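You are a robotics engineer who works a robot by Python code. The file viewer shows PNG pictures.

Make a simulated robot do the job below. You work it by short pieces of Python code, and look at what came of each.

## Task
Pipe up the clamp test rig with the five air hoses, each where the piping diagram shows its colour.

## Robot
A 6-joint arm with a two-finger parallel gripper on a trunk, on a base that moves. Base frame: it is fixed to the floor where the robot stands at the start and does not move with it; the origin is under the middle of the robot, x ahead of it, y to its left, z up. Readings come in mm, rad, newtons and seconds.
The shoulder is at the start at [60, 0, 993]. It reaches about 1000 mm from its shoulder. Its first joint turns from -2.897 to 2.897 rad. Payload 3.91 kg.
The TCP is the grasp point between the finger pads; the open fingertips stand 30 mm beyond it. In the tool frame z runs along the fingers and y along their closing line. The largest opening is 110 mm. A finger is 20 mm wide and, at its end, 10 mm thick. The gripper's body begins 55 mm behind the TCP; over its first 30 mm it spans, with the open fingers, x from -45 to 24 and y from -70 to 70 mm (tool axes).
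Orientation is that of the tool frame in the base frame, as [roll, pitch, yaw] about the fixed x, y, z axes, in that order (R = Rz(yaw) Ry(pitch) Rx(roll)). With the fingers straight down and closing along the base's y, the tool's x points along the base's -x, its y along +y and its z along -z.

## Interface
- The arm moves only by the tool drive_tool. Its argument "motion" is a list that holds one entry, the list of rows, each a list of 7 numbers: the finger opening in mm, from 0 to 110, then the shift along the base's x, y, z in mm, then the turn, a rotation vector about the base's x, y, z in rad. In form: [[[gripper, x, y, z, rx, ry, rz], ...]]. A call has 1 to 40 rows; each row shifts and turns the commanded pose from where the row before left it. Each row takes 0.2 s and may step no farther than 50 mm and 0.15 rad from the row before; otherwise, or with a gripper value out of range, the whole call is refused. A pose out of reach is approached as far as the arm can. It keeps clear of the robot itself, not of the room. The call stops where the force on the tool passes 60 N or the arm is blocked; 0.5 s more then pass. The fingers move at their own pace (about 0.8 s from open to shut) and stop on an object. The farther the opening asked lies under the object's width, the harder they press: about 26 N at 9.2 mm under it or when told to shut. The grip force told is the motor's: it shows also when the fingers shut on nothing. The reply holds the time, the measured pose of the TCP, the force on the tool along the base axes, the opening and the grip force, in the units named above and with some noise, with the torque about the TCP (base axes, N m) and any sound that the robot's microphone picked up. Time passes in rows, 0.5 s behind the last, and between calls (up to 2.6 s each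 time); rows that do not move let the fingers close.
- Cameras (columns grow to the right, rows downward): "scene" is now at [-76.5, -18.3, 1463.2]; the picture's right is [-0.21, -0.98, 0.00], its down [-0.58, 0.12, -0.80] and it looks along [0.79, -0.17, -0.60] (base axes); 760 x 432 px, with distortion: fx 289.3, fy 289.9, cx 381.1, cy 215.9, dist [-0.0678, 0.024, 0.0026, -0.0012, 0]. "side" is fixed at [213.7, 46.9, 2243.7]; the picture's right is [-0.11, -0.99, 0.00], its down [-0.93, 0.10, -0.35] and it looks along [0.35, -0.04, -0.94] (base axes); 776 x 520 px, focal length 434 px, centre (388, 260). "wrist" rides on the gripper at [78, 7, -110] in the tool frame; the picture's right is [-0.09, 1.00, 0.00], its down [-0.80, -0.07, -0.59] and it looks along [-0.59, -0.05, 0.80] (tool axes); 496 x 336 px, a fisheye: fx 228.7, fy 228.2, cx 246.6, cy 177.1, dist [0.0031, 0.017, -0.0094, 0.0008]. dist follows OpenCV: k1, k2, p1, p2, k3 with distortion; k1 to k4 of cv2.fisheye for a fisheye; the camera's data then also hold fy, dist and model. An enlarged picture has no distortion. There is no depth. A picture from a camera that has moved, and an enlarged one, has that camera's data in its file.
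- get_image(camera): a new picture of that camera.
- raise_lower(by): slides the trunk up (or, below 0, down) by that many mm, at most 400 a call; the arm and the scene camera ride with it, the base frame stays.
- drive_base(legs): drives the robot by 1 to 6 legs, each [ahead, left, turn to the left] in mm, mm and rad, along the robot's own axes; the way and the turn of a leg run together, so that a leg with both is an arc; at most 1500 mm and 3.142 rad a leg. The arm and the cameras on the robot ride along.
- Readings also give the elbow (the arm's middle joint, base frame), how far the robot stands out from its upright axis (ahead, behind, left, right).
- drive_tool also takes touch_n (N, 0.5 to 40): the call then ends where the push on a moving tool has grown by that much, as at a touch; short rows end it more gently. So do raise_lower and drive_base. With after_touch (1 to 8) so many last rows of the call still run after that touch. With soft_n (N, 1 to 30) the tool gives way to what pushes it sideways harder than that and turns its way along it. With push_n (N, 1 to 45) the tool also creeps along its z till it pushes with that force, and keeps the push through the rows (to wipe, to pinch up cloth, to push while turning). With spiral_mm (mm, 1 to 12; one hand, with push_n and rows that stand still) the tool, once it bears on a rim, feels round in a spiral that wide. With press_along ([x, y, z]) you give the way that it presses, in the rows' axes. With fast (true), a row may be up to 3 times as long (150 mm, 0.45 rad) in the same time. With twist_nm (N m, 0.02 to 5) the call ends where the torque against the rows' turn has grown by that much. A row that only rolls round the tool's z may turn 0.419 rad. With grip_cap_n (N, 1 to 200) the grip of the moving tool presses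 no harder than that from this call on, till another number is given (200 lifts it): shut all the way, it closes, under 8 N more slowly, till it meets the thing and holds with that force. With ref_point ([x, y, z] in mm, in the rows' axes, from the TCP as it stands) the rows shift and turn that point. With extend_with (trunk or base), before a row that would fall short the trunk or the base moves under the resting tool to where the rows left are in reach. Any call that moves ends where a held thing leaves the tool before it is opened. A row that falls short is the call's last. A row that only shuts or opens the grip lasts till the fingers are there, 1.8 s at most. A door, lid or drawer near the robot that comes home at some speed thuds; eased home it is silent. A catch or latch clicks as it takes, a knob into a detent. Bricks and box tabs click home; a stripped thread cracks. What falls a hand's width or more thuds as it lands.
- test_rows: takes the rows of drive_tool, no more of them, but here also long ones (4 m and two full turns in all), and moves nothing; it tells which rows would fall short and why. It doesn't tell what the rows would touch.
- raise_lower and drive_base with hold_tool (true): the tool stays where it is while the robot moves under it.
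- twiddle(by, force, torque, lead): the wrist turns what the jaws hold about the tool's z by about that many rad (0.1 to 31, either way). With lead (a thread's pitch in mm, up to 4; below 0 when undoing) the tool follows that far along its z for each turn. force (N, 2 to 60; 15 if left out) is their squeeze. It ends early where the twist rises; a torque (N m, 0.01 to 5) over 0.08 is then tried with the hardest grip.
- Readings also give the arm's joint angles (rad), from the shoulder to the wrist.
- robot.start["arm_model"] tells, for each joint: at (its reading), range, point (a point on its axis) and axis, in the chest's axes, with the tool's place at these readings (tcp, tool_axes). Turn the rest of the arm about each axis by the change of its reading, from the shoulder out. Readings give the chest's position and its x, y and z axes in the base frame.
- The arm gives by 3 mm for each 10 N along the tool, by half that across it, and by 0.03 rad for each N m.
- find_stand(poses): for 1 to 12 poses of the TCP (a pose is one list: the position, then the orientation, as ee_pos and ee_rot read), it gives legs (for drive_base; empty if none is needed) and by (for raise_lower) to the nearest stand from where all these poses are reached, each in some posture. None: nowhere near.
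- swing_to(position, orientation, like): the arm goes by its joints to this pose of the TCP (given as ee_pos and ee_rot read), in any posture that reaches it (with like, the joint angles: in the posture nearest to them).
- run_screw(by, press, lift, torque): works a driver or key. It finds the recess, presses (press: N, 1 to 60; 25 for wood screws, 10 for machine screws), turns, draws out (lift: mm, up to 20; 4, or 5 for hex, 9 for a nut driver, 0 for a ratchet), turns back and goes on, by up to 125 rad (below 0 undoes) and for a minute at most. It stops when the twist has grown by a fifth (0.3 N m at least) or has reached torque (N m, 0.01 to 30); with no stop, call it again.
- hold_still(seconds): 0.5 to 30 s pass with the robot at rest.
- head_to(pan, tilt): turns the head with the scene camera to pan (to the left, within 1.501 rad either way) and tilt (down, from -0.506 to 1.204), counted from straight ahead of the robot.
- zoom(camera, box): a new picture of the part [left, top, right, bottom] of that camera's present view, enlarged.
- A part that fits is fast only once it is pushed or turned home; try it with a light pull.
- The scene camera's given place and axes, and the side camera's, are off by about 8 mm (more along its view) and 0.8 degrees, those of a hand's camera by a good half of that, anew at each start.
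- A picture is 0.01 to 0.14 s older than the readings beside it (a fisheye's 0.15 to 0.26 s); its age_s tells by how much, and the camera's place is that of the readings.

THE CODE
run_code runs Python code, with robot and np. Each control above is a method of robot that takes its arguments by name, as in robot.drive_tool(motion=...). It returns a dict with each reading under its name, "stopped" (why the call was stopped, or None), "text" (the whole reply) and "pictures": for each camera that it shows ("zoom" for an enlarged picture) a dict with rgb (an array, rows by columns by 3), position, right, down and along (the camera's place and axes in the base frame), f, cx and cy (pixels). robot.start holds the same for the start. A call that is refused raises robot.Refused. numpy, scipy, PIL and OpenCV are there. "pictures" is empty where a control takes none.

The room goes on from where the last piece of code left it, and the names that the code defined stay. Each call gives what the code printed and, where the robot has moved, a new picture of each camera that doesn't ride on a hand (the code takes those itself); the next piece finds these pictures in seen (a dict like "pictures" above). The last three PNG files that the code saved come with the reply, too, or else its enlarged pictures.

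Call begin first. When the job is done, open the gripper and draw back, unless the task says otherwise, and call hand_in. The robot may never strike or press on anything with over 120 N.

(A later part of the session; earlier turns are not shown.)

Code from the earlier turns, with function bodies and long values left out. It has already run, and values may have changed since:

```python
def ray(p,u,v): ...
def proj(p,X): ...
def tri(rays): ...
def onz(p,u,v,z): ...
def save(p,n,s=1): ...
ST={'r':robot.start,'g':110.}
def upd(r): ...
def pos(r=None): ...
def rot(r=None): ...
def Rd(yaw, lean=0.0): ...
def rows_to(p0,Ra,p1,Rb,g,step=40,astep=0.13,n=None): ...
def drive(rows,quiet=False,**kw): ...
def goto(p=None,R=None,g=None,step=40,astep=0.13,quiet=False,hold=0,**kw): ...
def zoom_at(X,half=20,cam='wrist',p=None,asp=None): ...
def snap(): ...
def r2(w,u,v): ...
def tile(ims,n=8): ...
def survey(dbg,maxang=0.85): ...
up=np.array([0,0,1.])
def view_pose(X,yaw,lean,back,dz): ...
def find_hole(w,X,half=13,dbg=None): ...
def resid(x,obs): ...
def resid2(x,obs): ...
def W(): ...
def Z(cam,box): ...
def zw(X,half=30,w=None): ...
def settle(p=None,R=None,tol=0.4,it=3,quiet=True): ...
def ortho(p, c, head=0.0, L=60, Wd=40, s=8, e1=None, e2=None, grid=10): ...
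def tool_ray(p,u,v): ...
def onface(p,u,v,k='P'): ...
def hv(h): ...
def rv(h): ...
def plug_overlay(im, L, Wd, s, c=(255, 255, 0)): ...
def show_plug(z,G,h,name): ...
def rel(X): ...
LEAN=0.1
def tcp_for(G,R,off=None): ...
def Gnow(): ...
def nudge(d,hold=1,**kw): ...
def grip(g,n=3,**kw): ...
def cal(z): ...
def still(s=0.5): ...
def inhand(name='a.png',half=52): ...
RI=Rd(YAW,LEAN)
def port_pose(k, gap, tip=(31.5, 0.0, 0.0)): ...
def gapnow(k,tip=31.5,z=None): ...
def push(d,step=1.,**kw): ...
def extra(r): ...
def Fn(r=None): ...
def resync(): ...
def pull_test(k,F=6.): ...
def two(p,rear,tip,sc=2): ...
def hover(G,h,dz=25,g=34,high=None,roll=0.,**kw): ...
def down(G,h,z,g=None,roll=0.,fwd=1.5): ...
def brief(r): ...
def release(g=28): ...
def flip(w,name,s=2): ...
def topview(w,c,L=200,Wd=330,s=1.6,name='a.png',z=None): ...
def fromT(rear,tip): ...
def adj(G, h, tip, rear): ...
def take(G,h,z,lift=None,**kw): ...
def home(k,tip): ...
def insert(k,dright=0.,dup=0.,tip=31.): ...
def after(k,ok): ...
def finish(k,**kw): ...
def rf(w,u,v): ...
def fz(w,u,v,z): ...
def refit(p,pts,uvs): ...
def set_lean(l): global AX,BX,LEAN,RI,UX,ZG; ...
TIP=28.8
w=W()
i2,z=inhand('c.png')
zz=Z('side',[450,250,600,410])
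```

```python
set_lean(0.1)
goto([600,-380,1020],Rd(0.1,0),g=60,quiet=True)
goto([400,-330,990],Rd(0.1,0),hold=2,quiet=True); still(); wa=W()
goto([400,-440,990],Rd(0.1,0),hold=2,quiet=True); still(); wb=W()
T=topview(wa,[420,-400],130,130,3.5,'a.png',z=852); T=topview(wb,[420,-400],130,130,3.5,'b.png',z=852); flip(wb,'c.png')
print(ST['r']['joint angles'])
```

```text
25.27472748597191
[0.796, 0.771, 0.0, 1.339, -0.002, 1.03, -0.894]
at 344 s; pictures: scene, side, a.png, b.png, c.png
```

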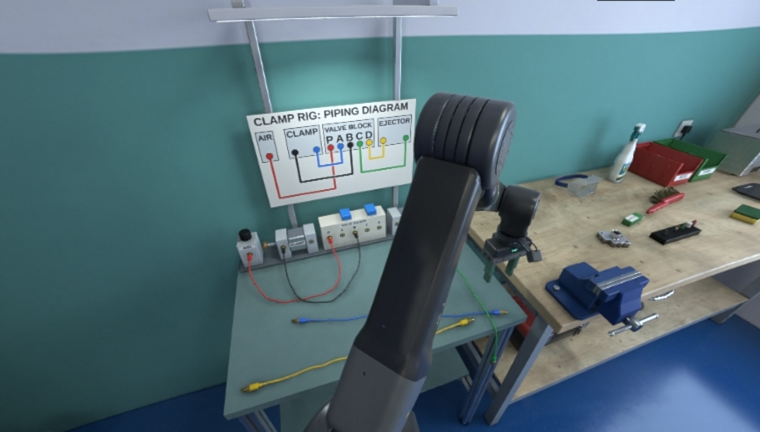

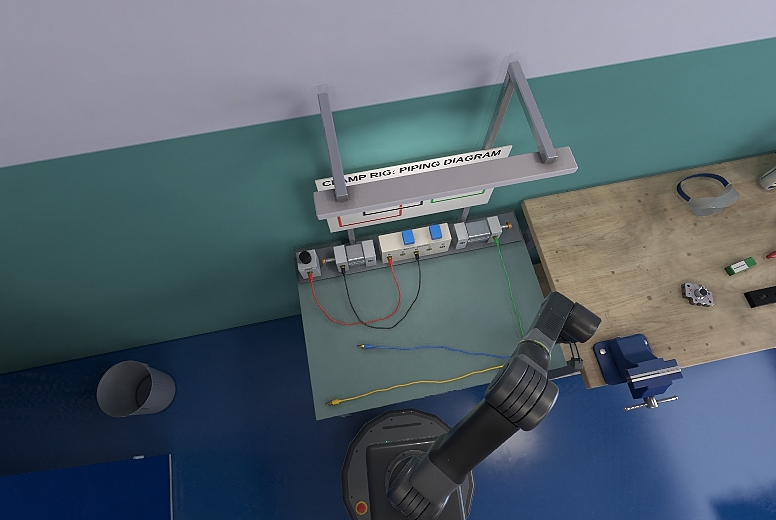

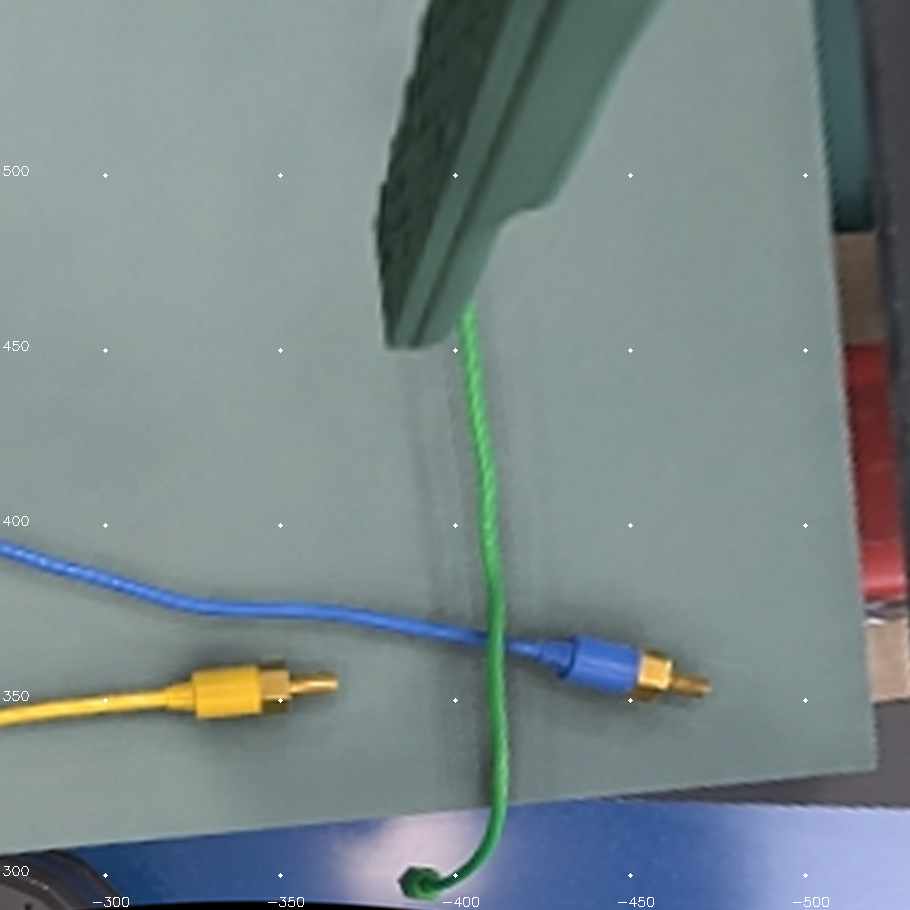

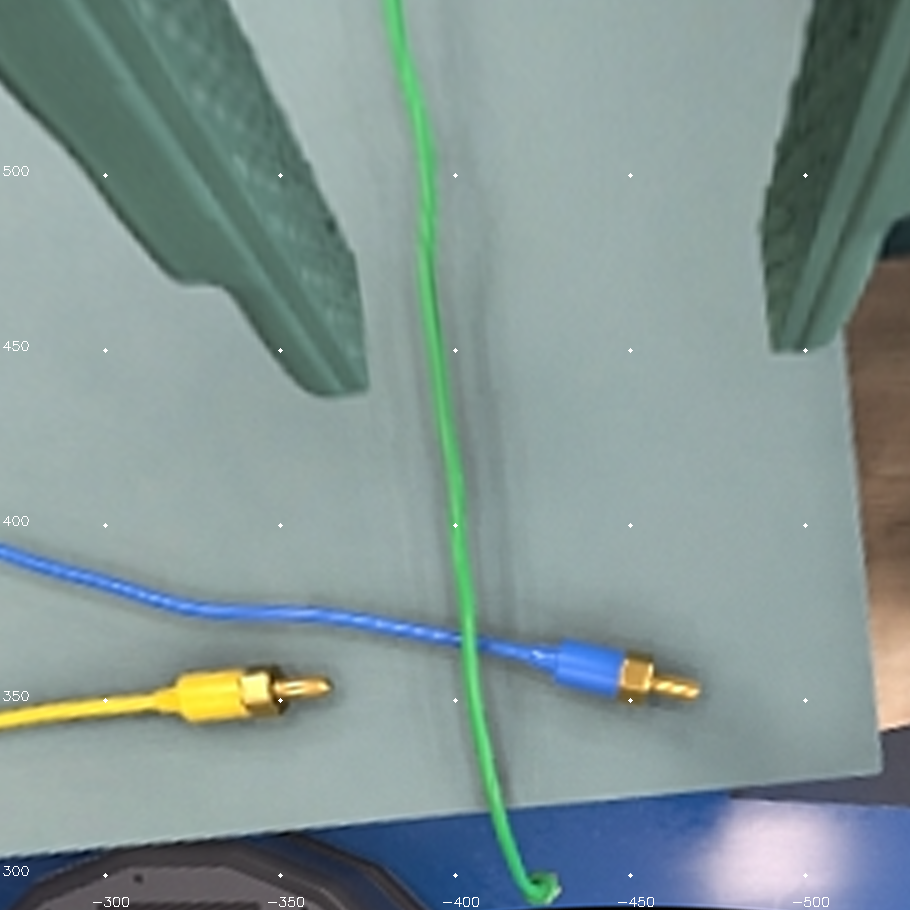

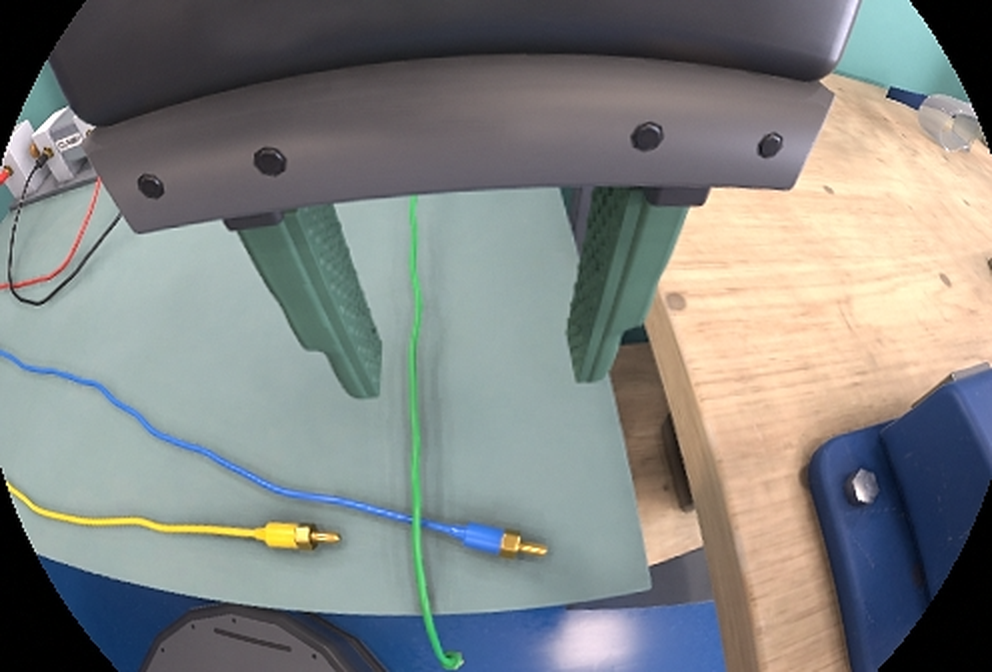

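```python
Rg=Rd(0.08,0)
goto([392,-404.7,930],Rg,g=22,quiet=True)
goto([392,-404.7,887],step=6,touch_n=4,quiet=True); still()
w=W(); flip(w,'a.png')
grip(0,n=6,grip_cap_n=12); resync()
r=goto([405,-400,965],step=6,hold=1)
r=goto([435,-392,1045],step=6,hold=3)
flip(W(),'b.png'); save(Z('scene',[410,200,580,370]),'c.png')
```

```text
t 349.5 pos [391.6, -405.1, 888.3] rot [-3.14, -0.002, -3.057] F [-0.02, 0.09, -0.04] op 3.4 gf 13.2 []
t 353.4 pos [405.2, -400.4, 964.4] rot [-3.14, -0.002, -3.057] F [-0.2, -0.3, -0.3] op 3.4 gf 13.0 []
t 357.1 pos [433.7, -392.3, 1043.8] rot [-3.14, -0.002, -3.057] F [0.07, 0.04, 0.19] op 3.4 gf 13.1 []
at 357 s; pictures: scene, side, a.png, b.png, c.png
```

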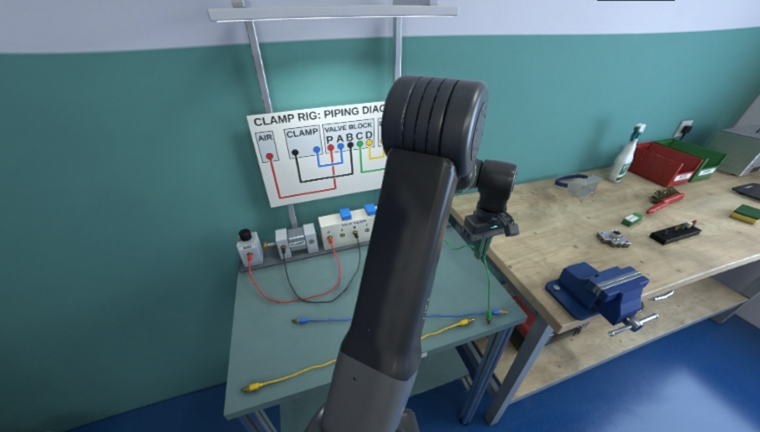

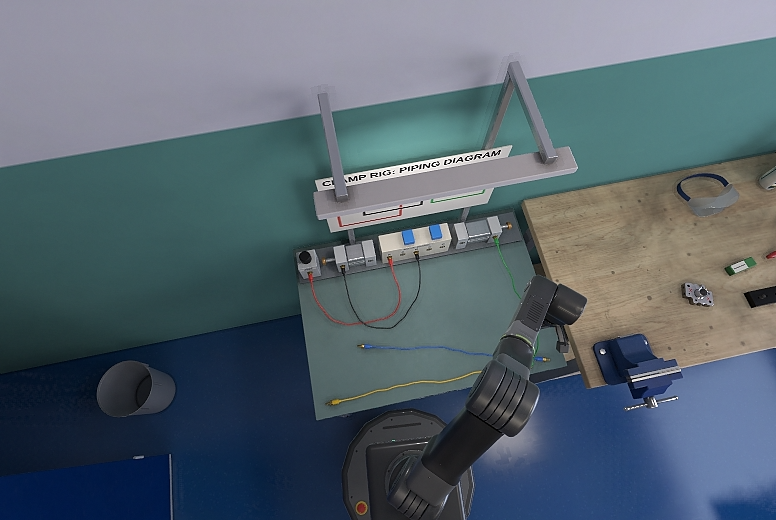

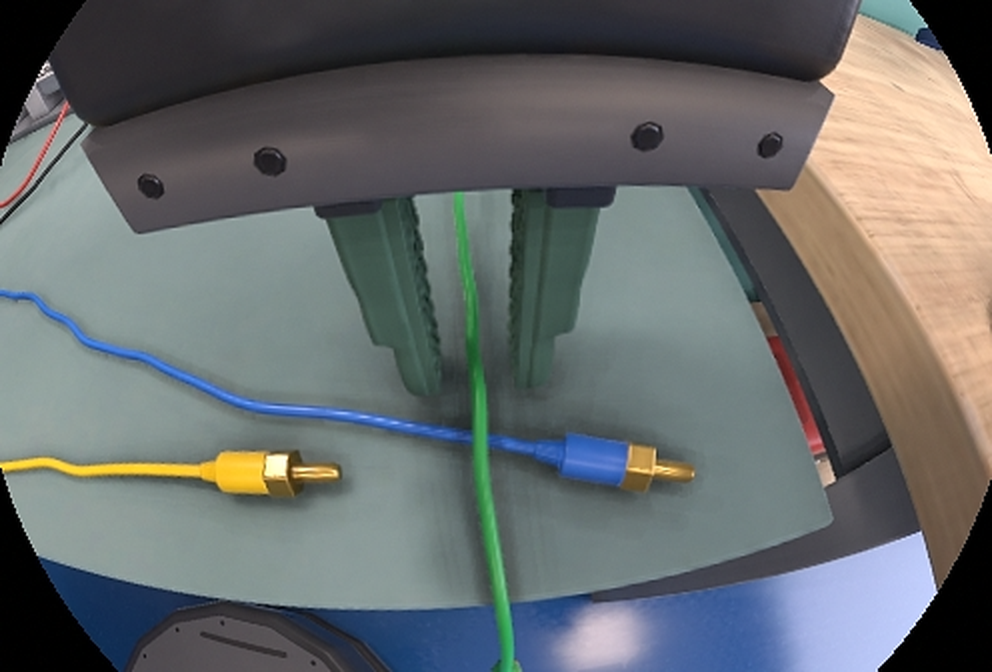

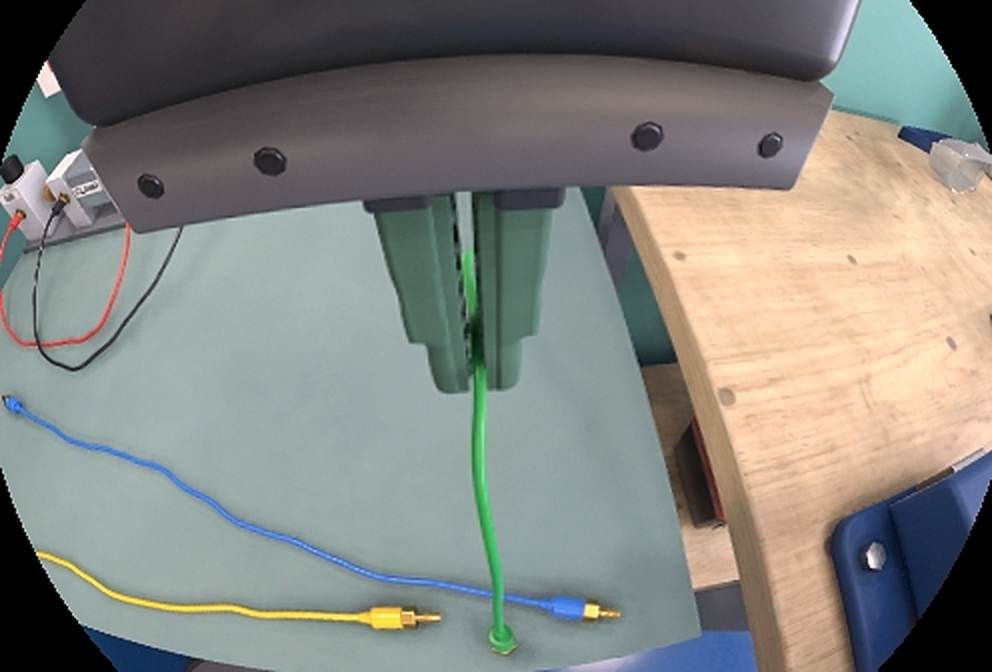

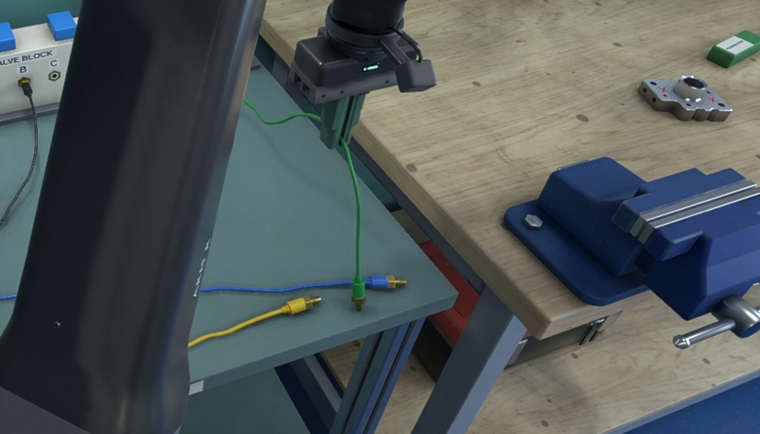

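```python
goto([455,-388,1075],step=6,quiet=True)
goto([500,-330,1075],Rd(-1.1,0),step=6,astep=0.05,quiet=True)
r=goto([545,-260,1070],Rd(-2.2,0),step=6,astep=0.05,hold=4)
w=W(); flip(w,'b.png'); save(Z('scene',[340,180,510,350]),'c.png')
```

```text
t 370.2 pos [546.5, -259.8, 1070.2] rot [3.136, 0.003, 0.944] F [0.05, -0.08, -0.24] op 3.4 gf 12.9 []
at 372 s; pictures: scene, side, b.png, c.png
```

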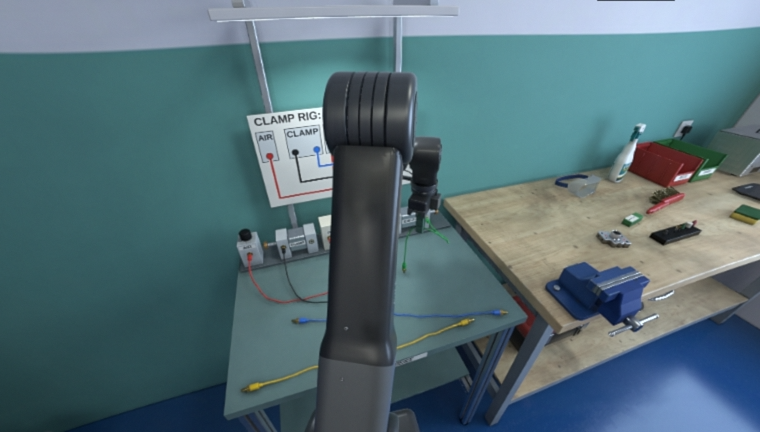

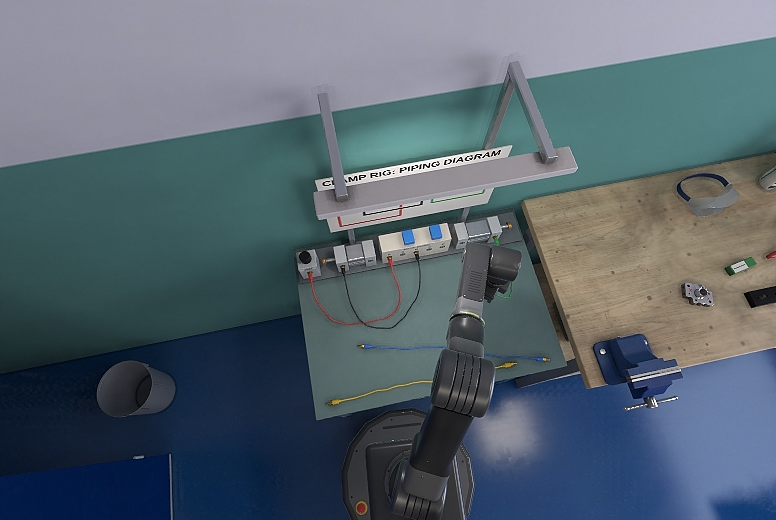

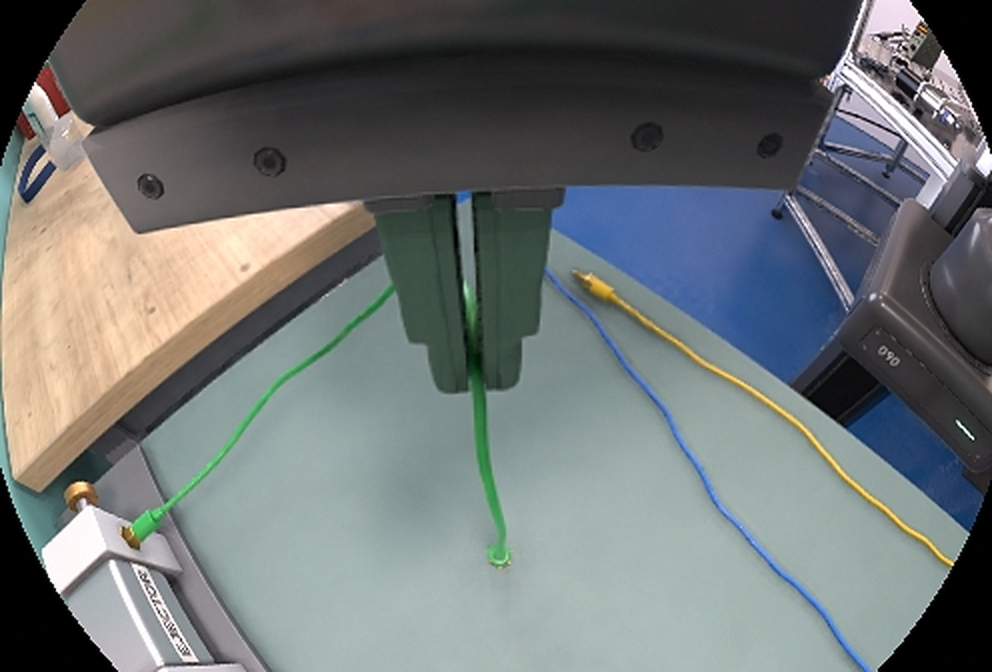

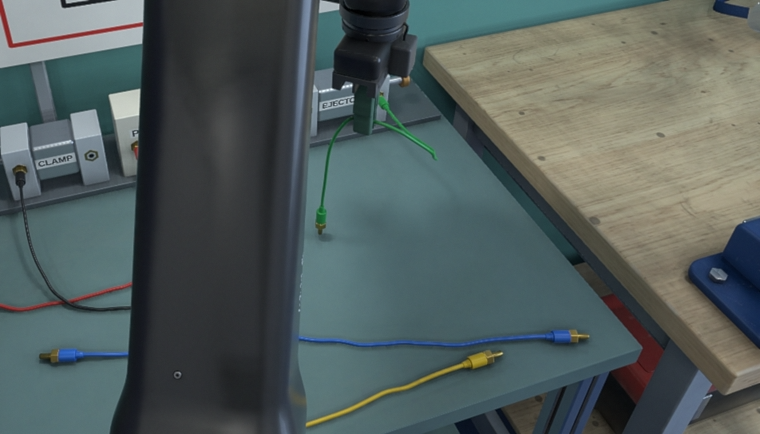

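```python
goto([535,-275,1045],step=5,quiet=True)
goto([505,-315,985],step=5,quiet=True)
goto([483,-345,925],step=5,quiet=True)
r=goto([478,-350,885],step=5,hold=3)
w=W(); flip(w,'b.png'); save(Z('scene',[340,200,510,370]),'c.png')
```

```text
t 383.1 pos [478.9, -349.7, 885.0] rot [3.136, 0.003, 0.944] F [-0.11, -0.04, -0.23] op 3.4 gf 13.3 []
at 383 s; pictures: scene, side, b.png, c.png
```

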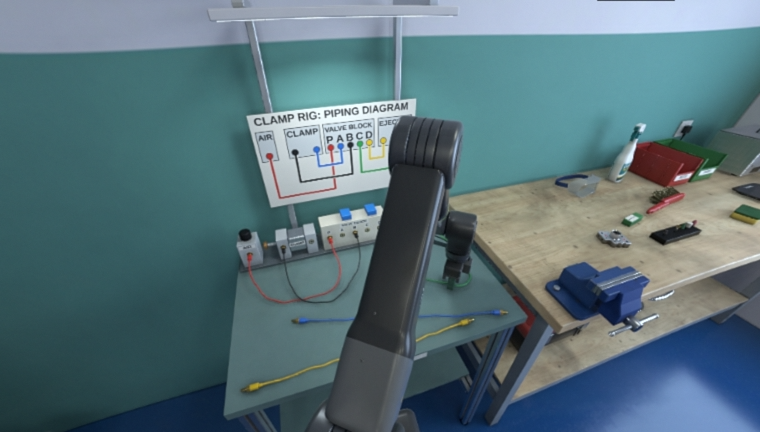

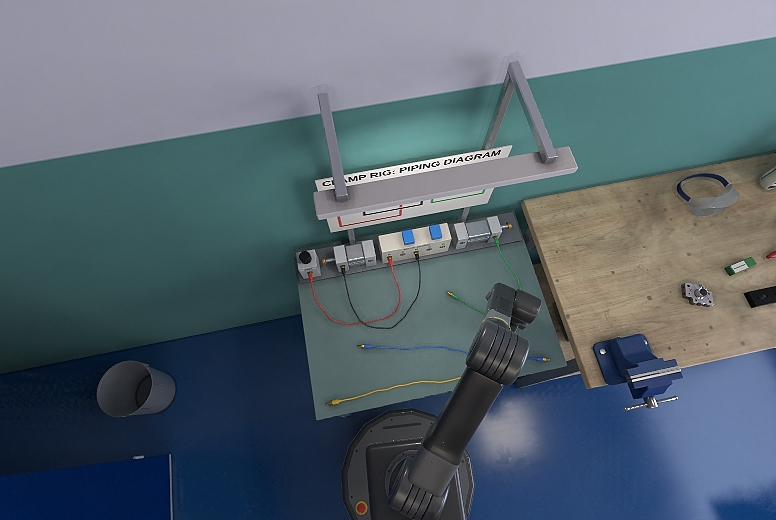

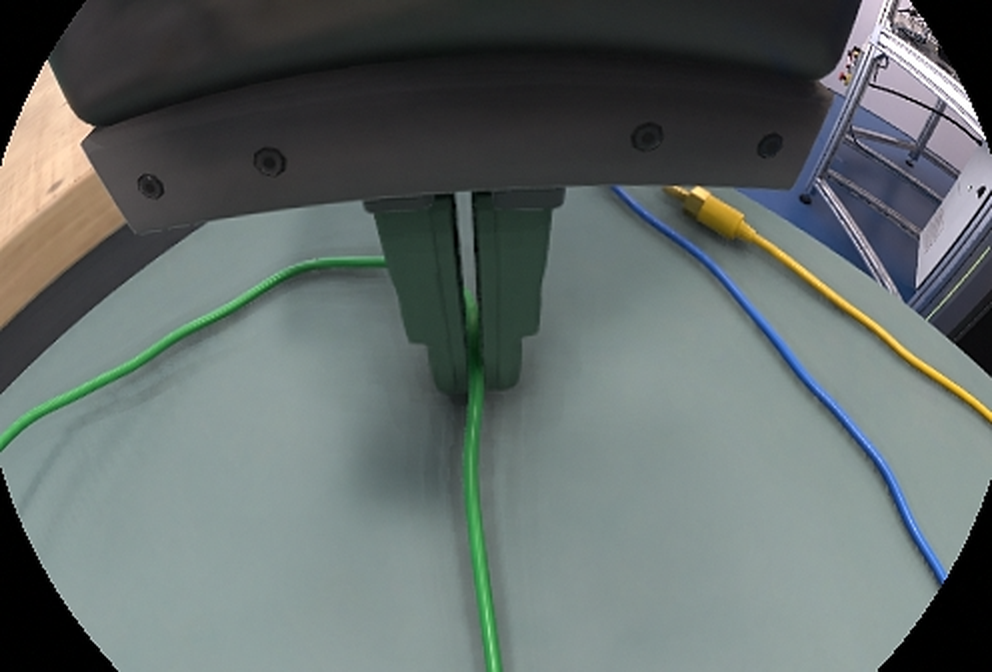

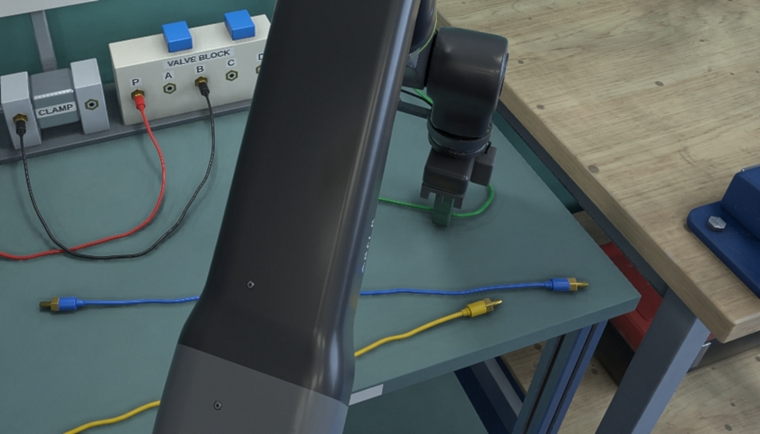

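```python
goto([478,-350,882],step=2,quiet=True)
grip(8,n=4,quiet=True,grip_cap_n=200); grip(24,n=4,quiet=True)
goto([478,-350,930],step=8,quiet=True); goto([490,-330,1000],quiet=True)
goto([570,-230,1000],Rd(0.6,0),g=80,hold=2,quiet=True); still(); w=W()
T=topview(w,[560,-230],130,170,3)
```

```text
at 395 s; pictures: scene, side, a.png
```

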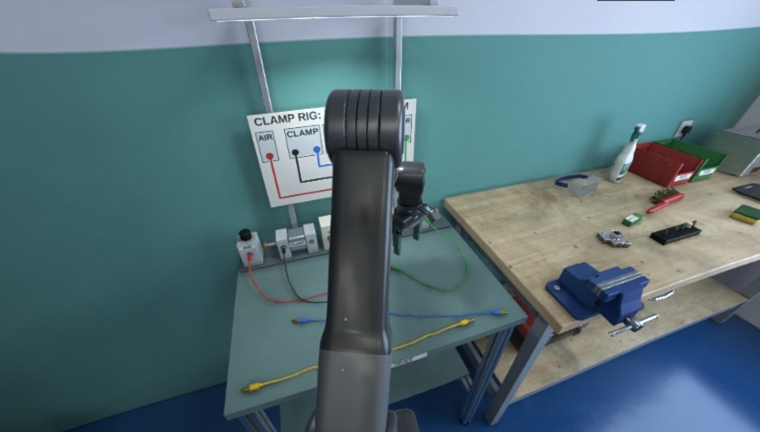

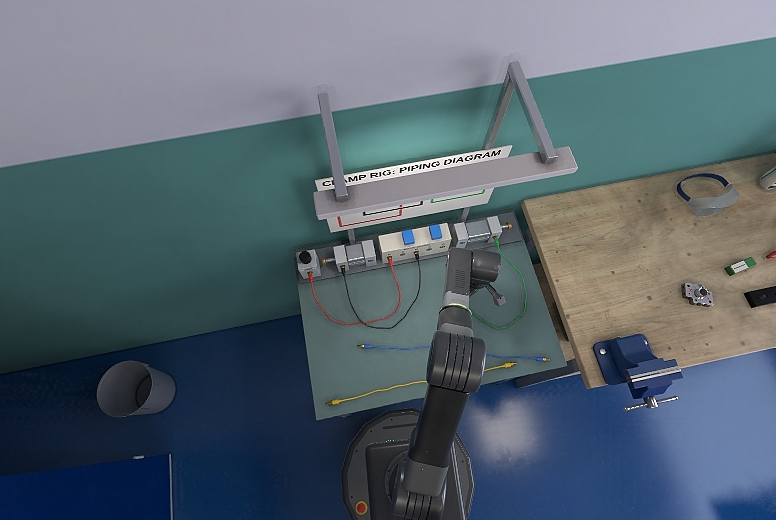

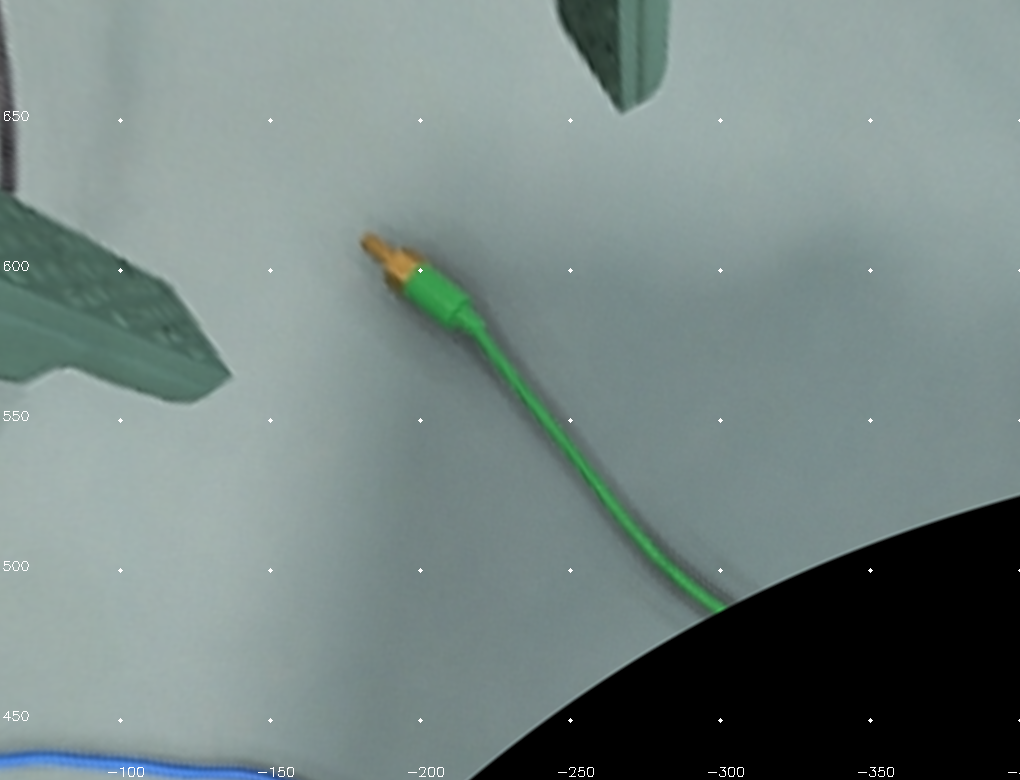

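```python
G,h=fromT((482,327),(364,235)); print(G,h)
w,z=hover(G,h,high=970,g=30)
show_plug(z,G,h,'a.png')
```

```text
[ 591.07 -207.75  856.  ] 0.9085808255387253
at 399 s; pictures: scene, side, a.png
```

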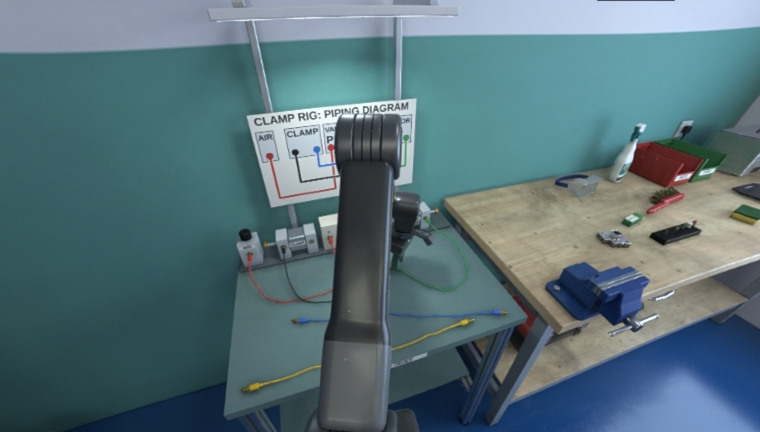

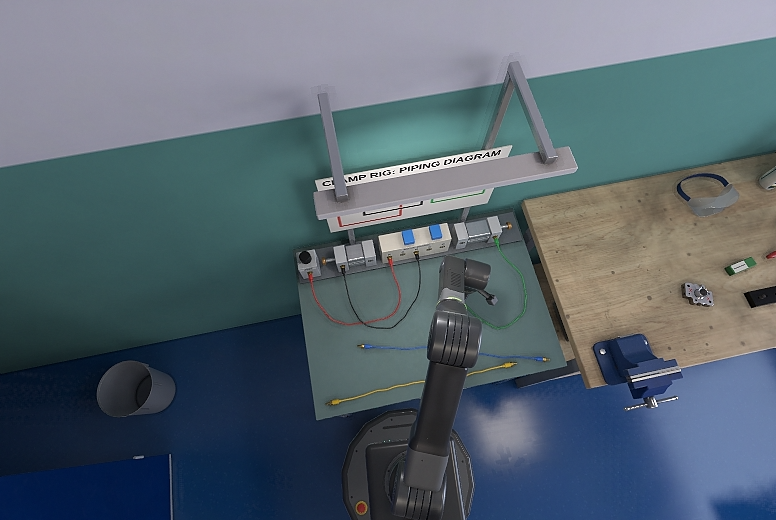

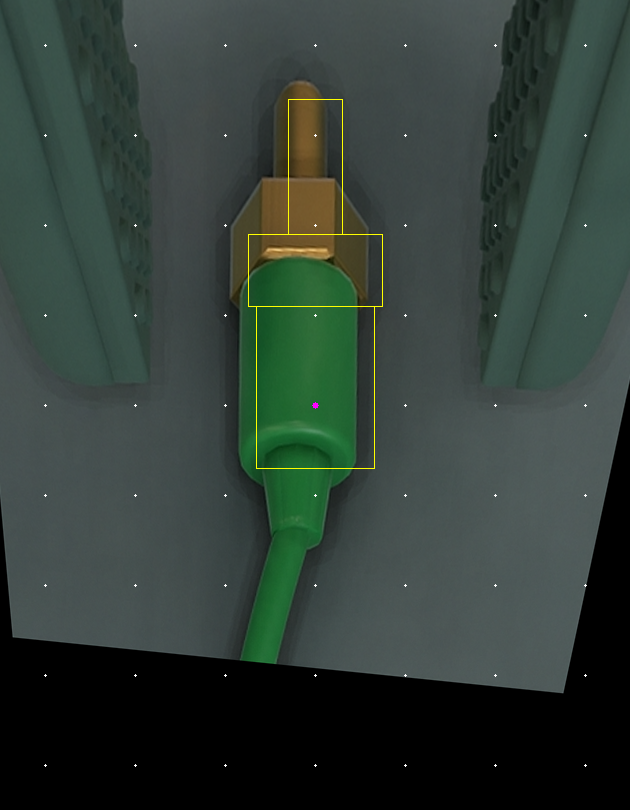

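```python
G,h=adj(G,h,(301,81),(296,540)); print(G,h)
take(G,h,z)
goto([620,-185,950],Rd(0.6,LEAN),step=8,astep=0.06,quiet=True)
r=goto(port_pose('C',35,(33.7,0,0))+up*10,RI,step=8,astep=0.06,hold=2)
w=W(); flip(w,'b.png')
goto(port_pose('C',10,(33.7,0,0)),step=8,hold=2)
i2,z=inhand('c.png'); print(gapnow('C',33.7),gapnow('C',33.7,z=z))
```

```text
[ 590.34 -205.54  856.  ] 0.8976880101950957
t 402.2 pos [588.5, -209.0, 881.1] rot [3.138, 0.099, -2.241] F [-0.6, -0.1, -0.5] op 30.5 gf 0.0 ['stopped in row 6: the force on the tool changed by as much as was aske']
touch at dz -0.05
t 405.4 pos [587.6, -208.9, 880.7] rot [-3.141, 0.103, -2.242] F [-0.1, 0.0, 0.05] op 11.5 gf 26.2 []
t 412.2 pos [671.6, -145.6, 949.8] rot [3.137, 0.103, -3.046] F [0.02, 0.35, 0.21] op 11.5 gf 25.5 []
t 413.5 pos [696.7, -141.7, 939.3] rot [3.137, 0.103, -3.046] F [0.32, 0.27, -0.37] op 11.5 gf 26.3 []
[-10.17  -1.36   1.19] [-10.16  -0.42   1.19]
at 414 s; pictures: scene, side, a.png, b.png, c.png
```

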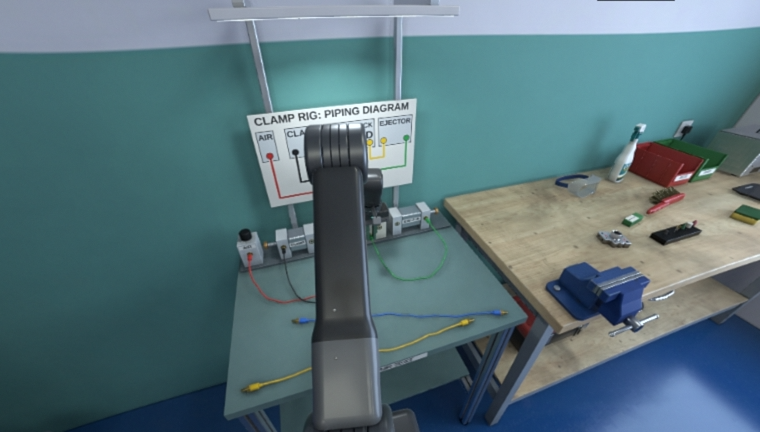

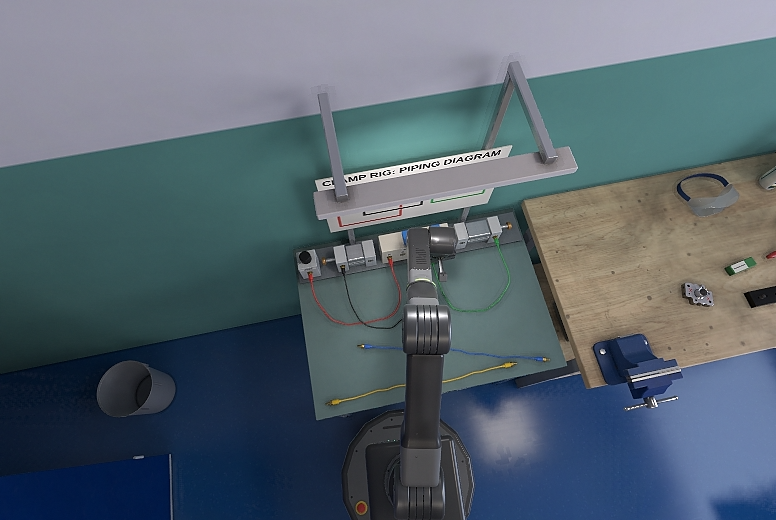

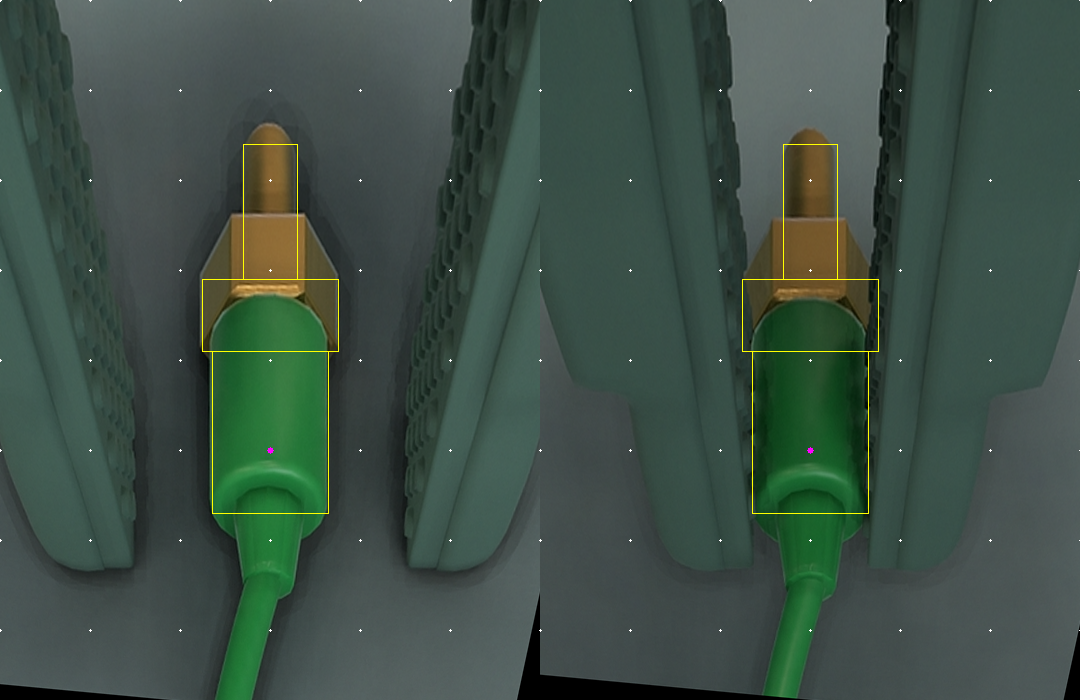

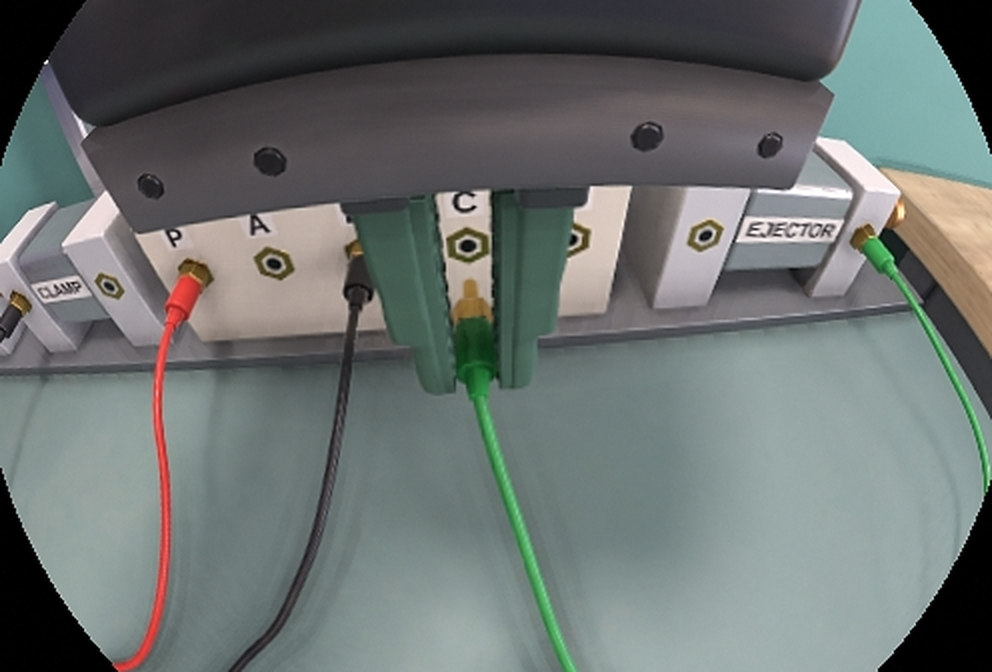

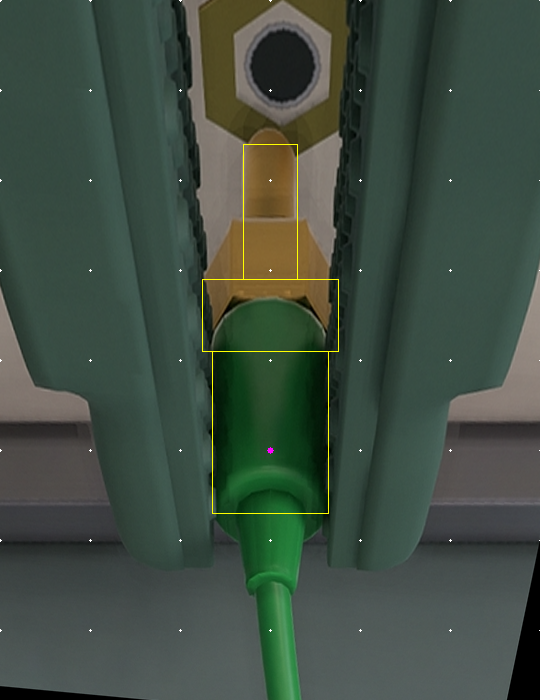

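```python
finish('C',dright=1.5,dup=-1.0,tip=33.7)
```

```text
t 419.6 pos [717.4, -141.7, 937.2] rot [3.136, 0.093, -3.045] F [0.1, -0.4, 0.6] op 11.5 gf 26.1 ['stopped in row 21: the force on the tool changed by as much as was ask']
first stop [10.11  0.51 -1.03] [ 0.05 -0.68 -1.67]
   0 [10.14  0.54 -0.93] [-2.11 -1.58 -3.5 ] 0.17 []
   1 [10.19  0.58 -0.84] [-4.7  -0.66 -2.48] 0.19 []
   2 [10.19  0.54 -0.75] [-8.36 -0.42 -1.9 ] 0.25 []
   3 [11.62  0.47 -1.96] [-10.69  -0.81  -2.01] 0.3 []
   4 [14.72  0.06  0.05] [-11.64  -0.64  -2.36] 0.29 []
   5 [15.18  0.62 -1.35] [-9.85 -1.52 -2.03] 0.29 ['heard: snap']
   6 [16.81  0.8  -1.95] [-11.65  -0.59  -1.55] 0.32 []
   7 [16.73  0.95 -1.96] [-14.08  -2.09  -1.06] 0.32 []
   8 [16.81  0.79 -1.86] [-16.6   -2.95  -0.5 ] 0.34 []
  resync dev 6.1 0.016
   9 [16.81  0.81 -1.77] [-18.65  -3.42  -1.06] 0.36 []
  resync dev 6.1 0.01
pull [ 6.98 -2.47 -4.61] moved -0.07 steps 4 []
rest [ 2.13 -2.78 -4.39]
at 437 s; pictures: scene, side, a.png, b.png
```

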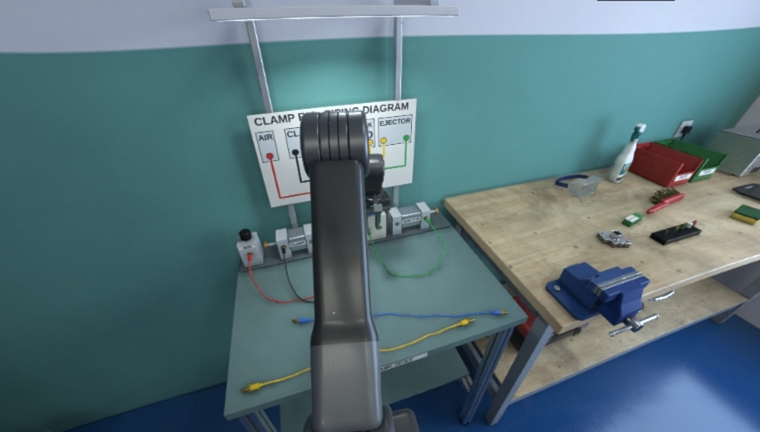

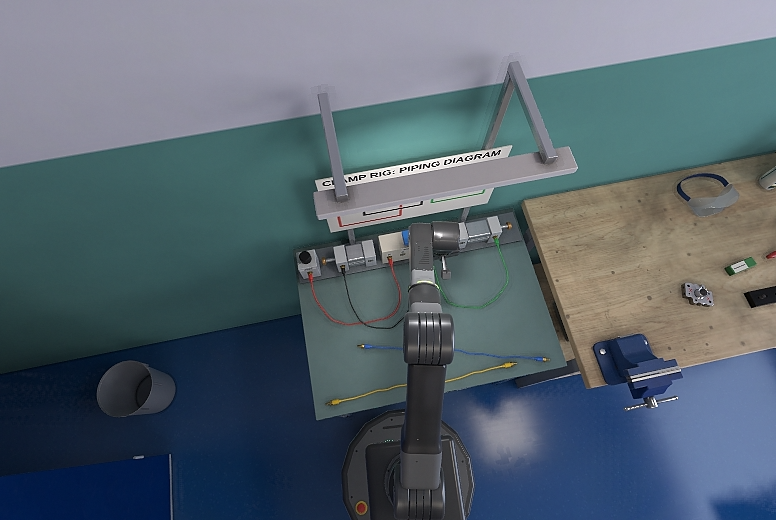

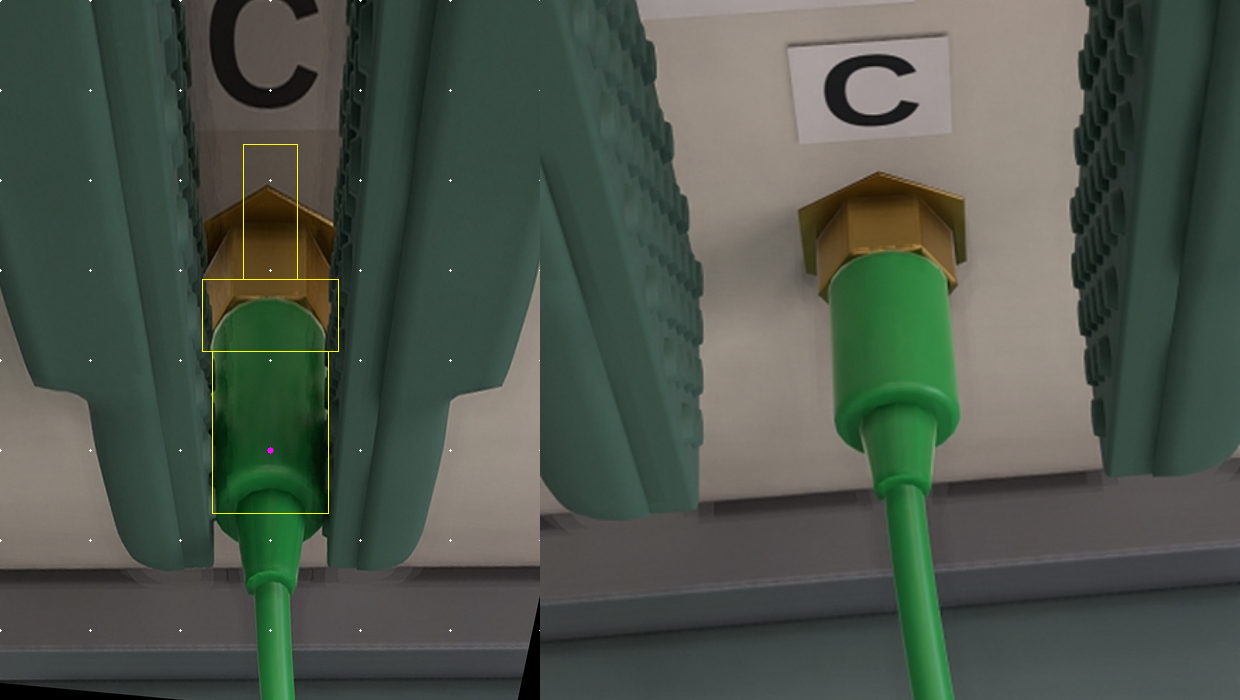

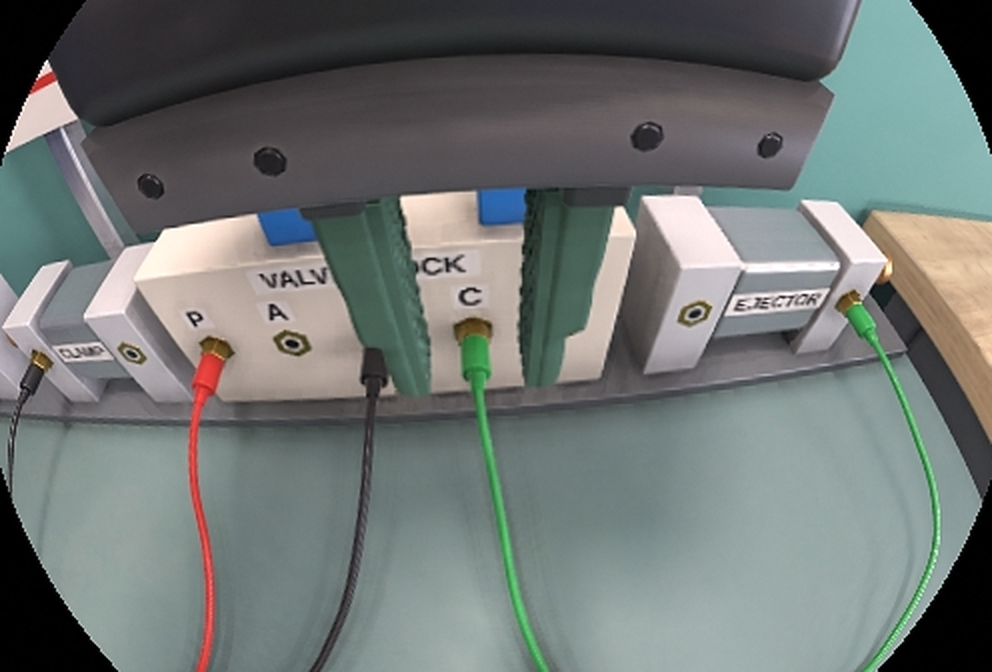

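```python
goto([620,-120,1010],quiet=True)
goto([455,70,1000],Rd(1.5,0),g=80,hold=2,quiet=True); still(); w=W()
T=topview(w,[440,70],130,170,3)
```

```text
at 442 s; pictures: scene, side, a.png
```

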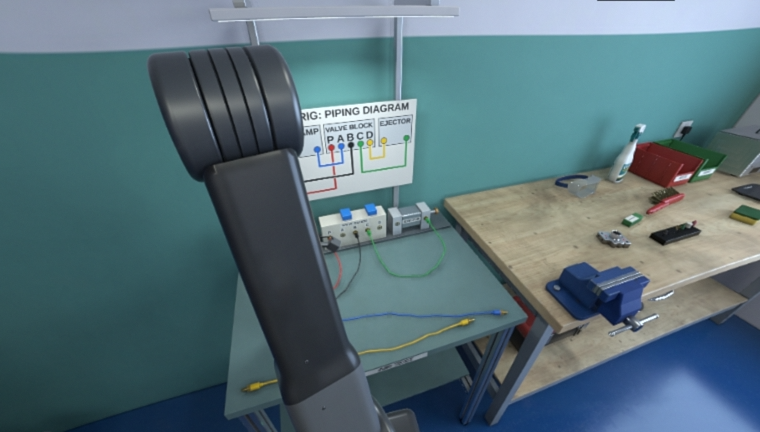

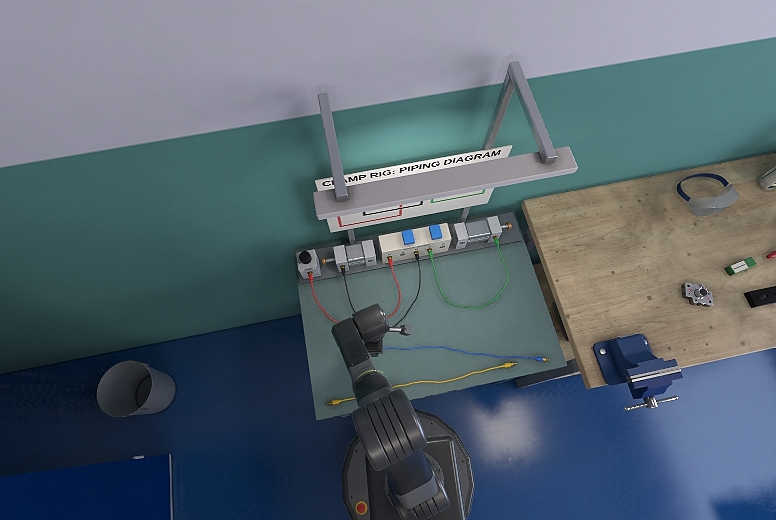

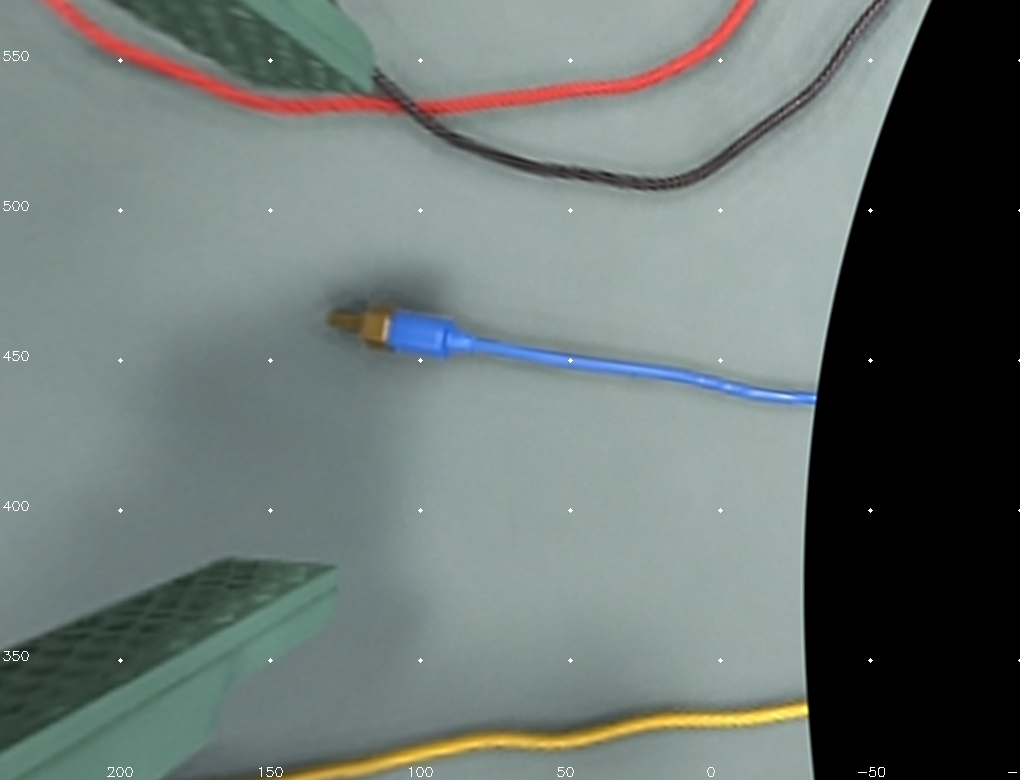

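```python
G,h=fromT((474,343),(328,317)); print(G,h)
w,z=hover(G,h,high=970,g=30)
show_plug(z,G,h,'a.png')
```

```text
[458.46  97.69 856.  ] 1.3945616290582217
at 444 s; pictures: scene, side, a.png
```

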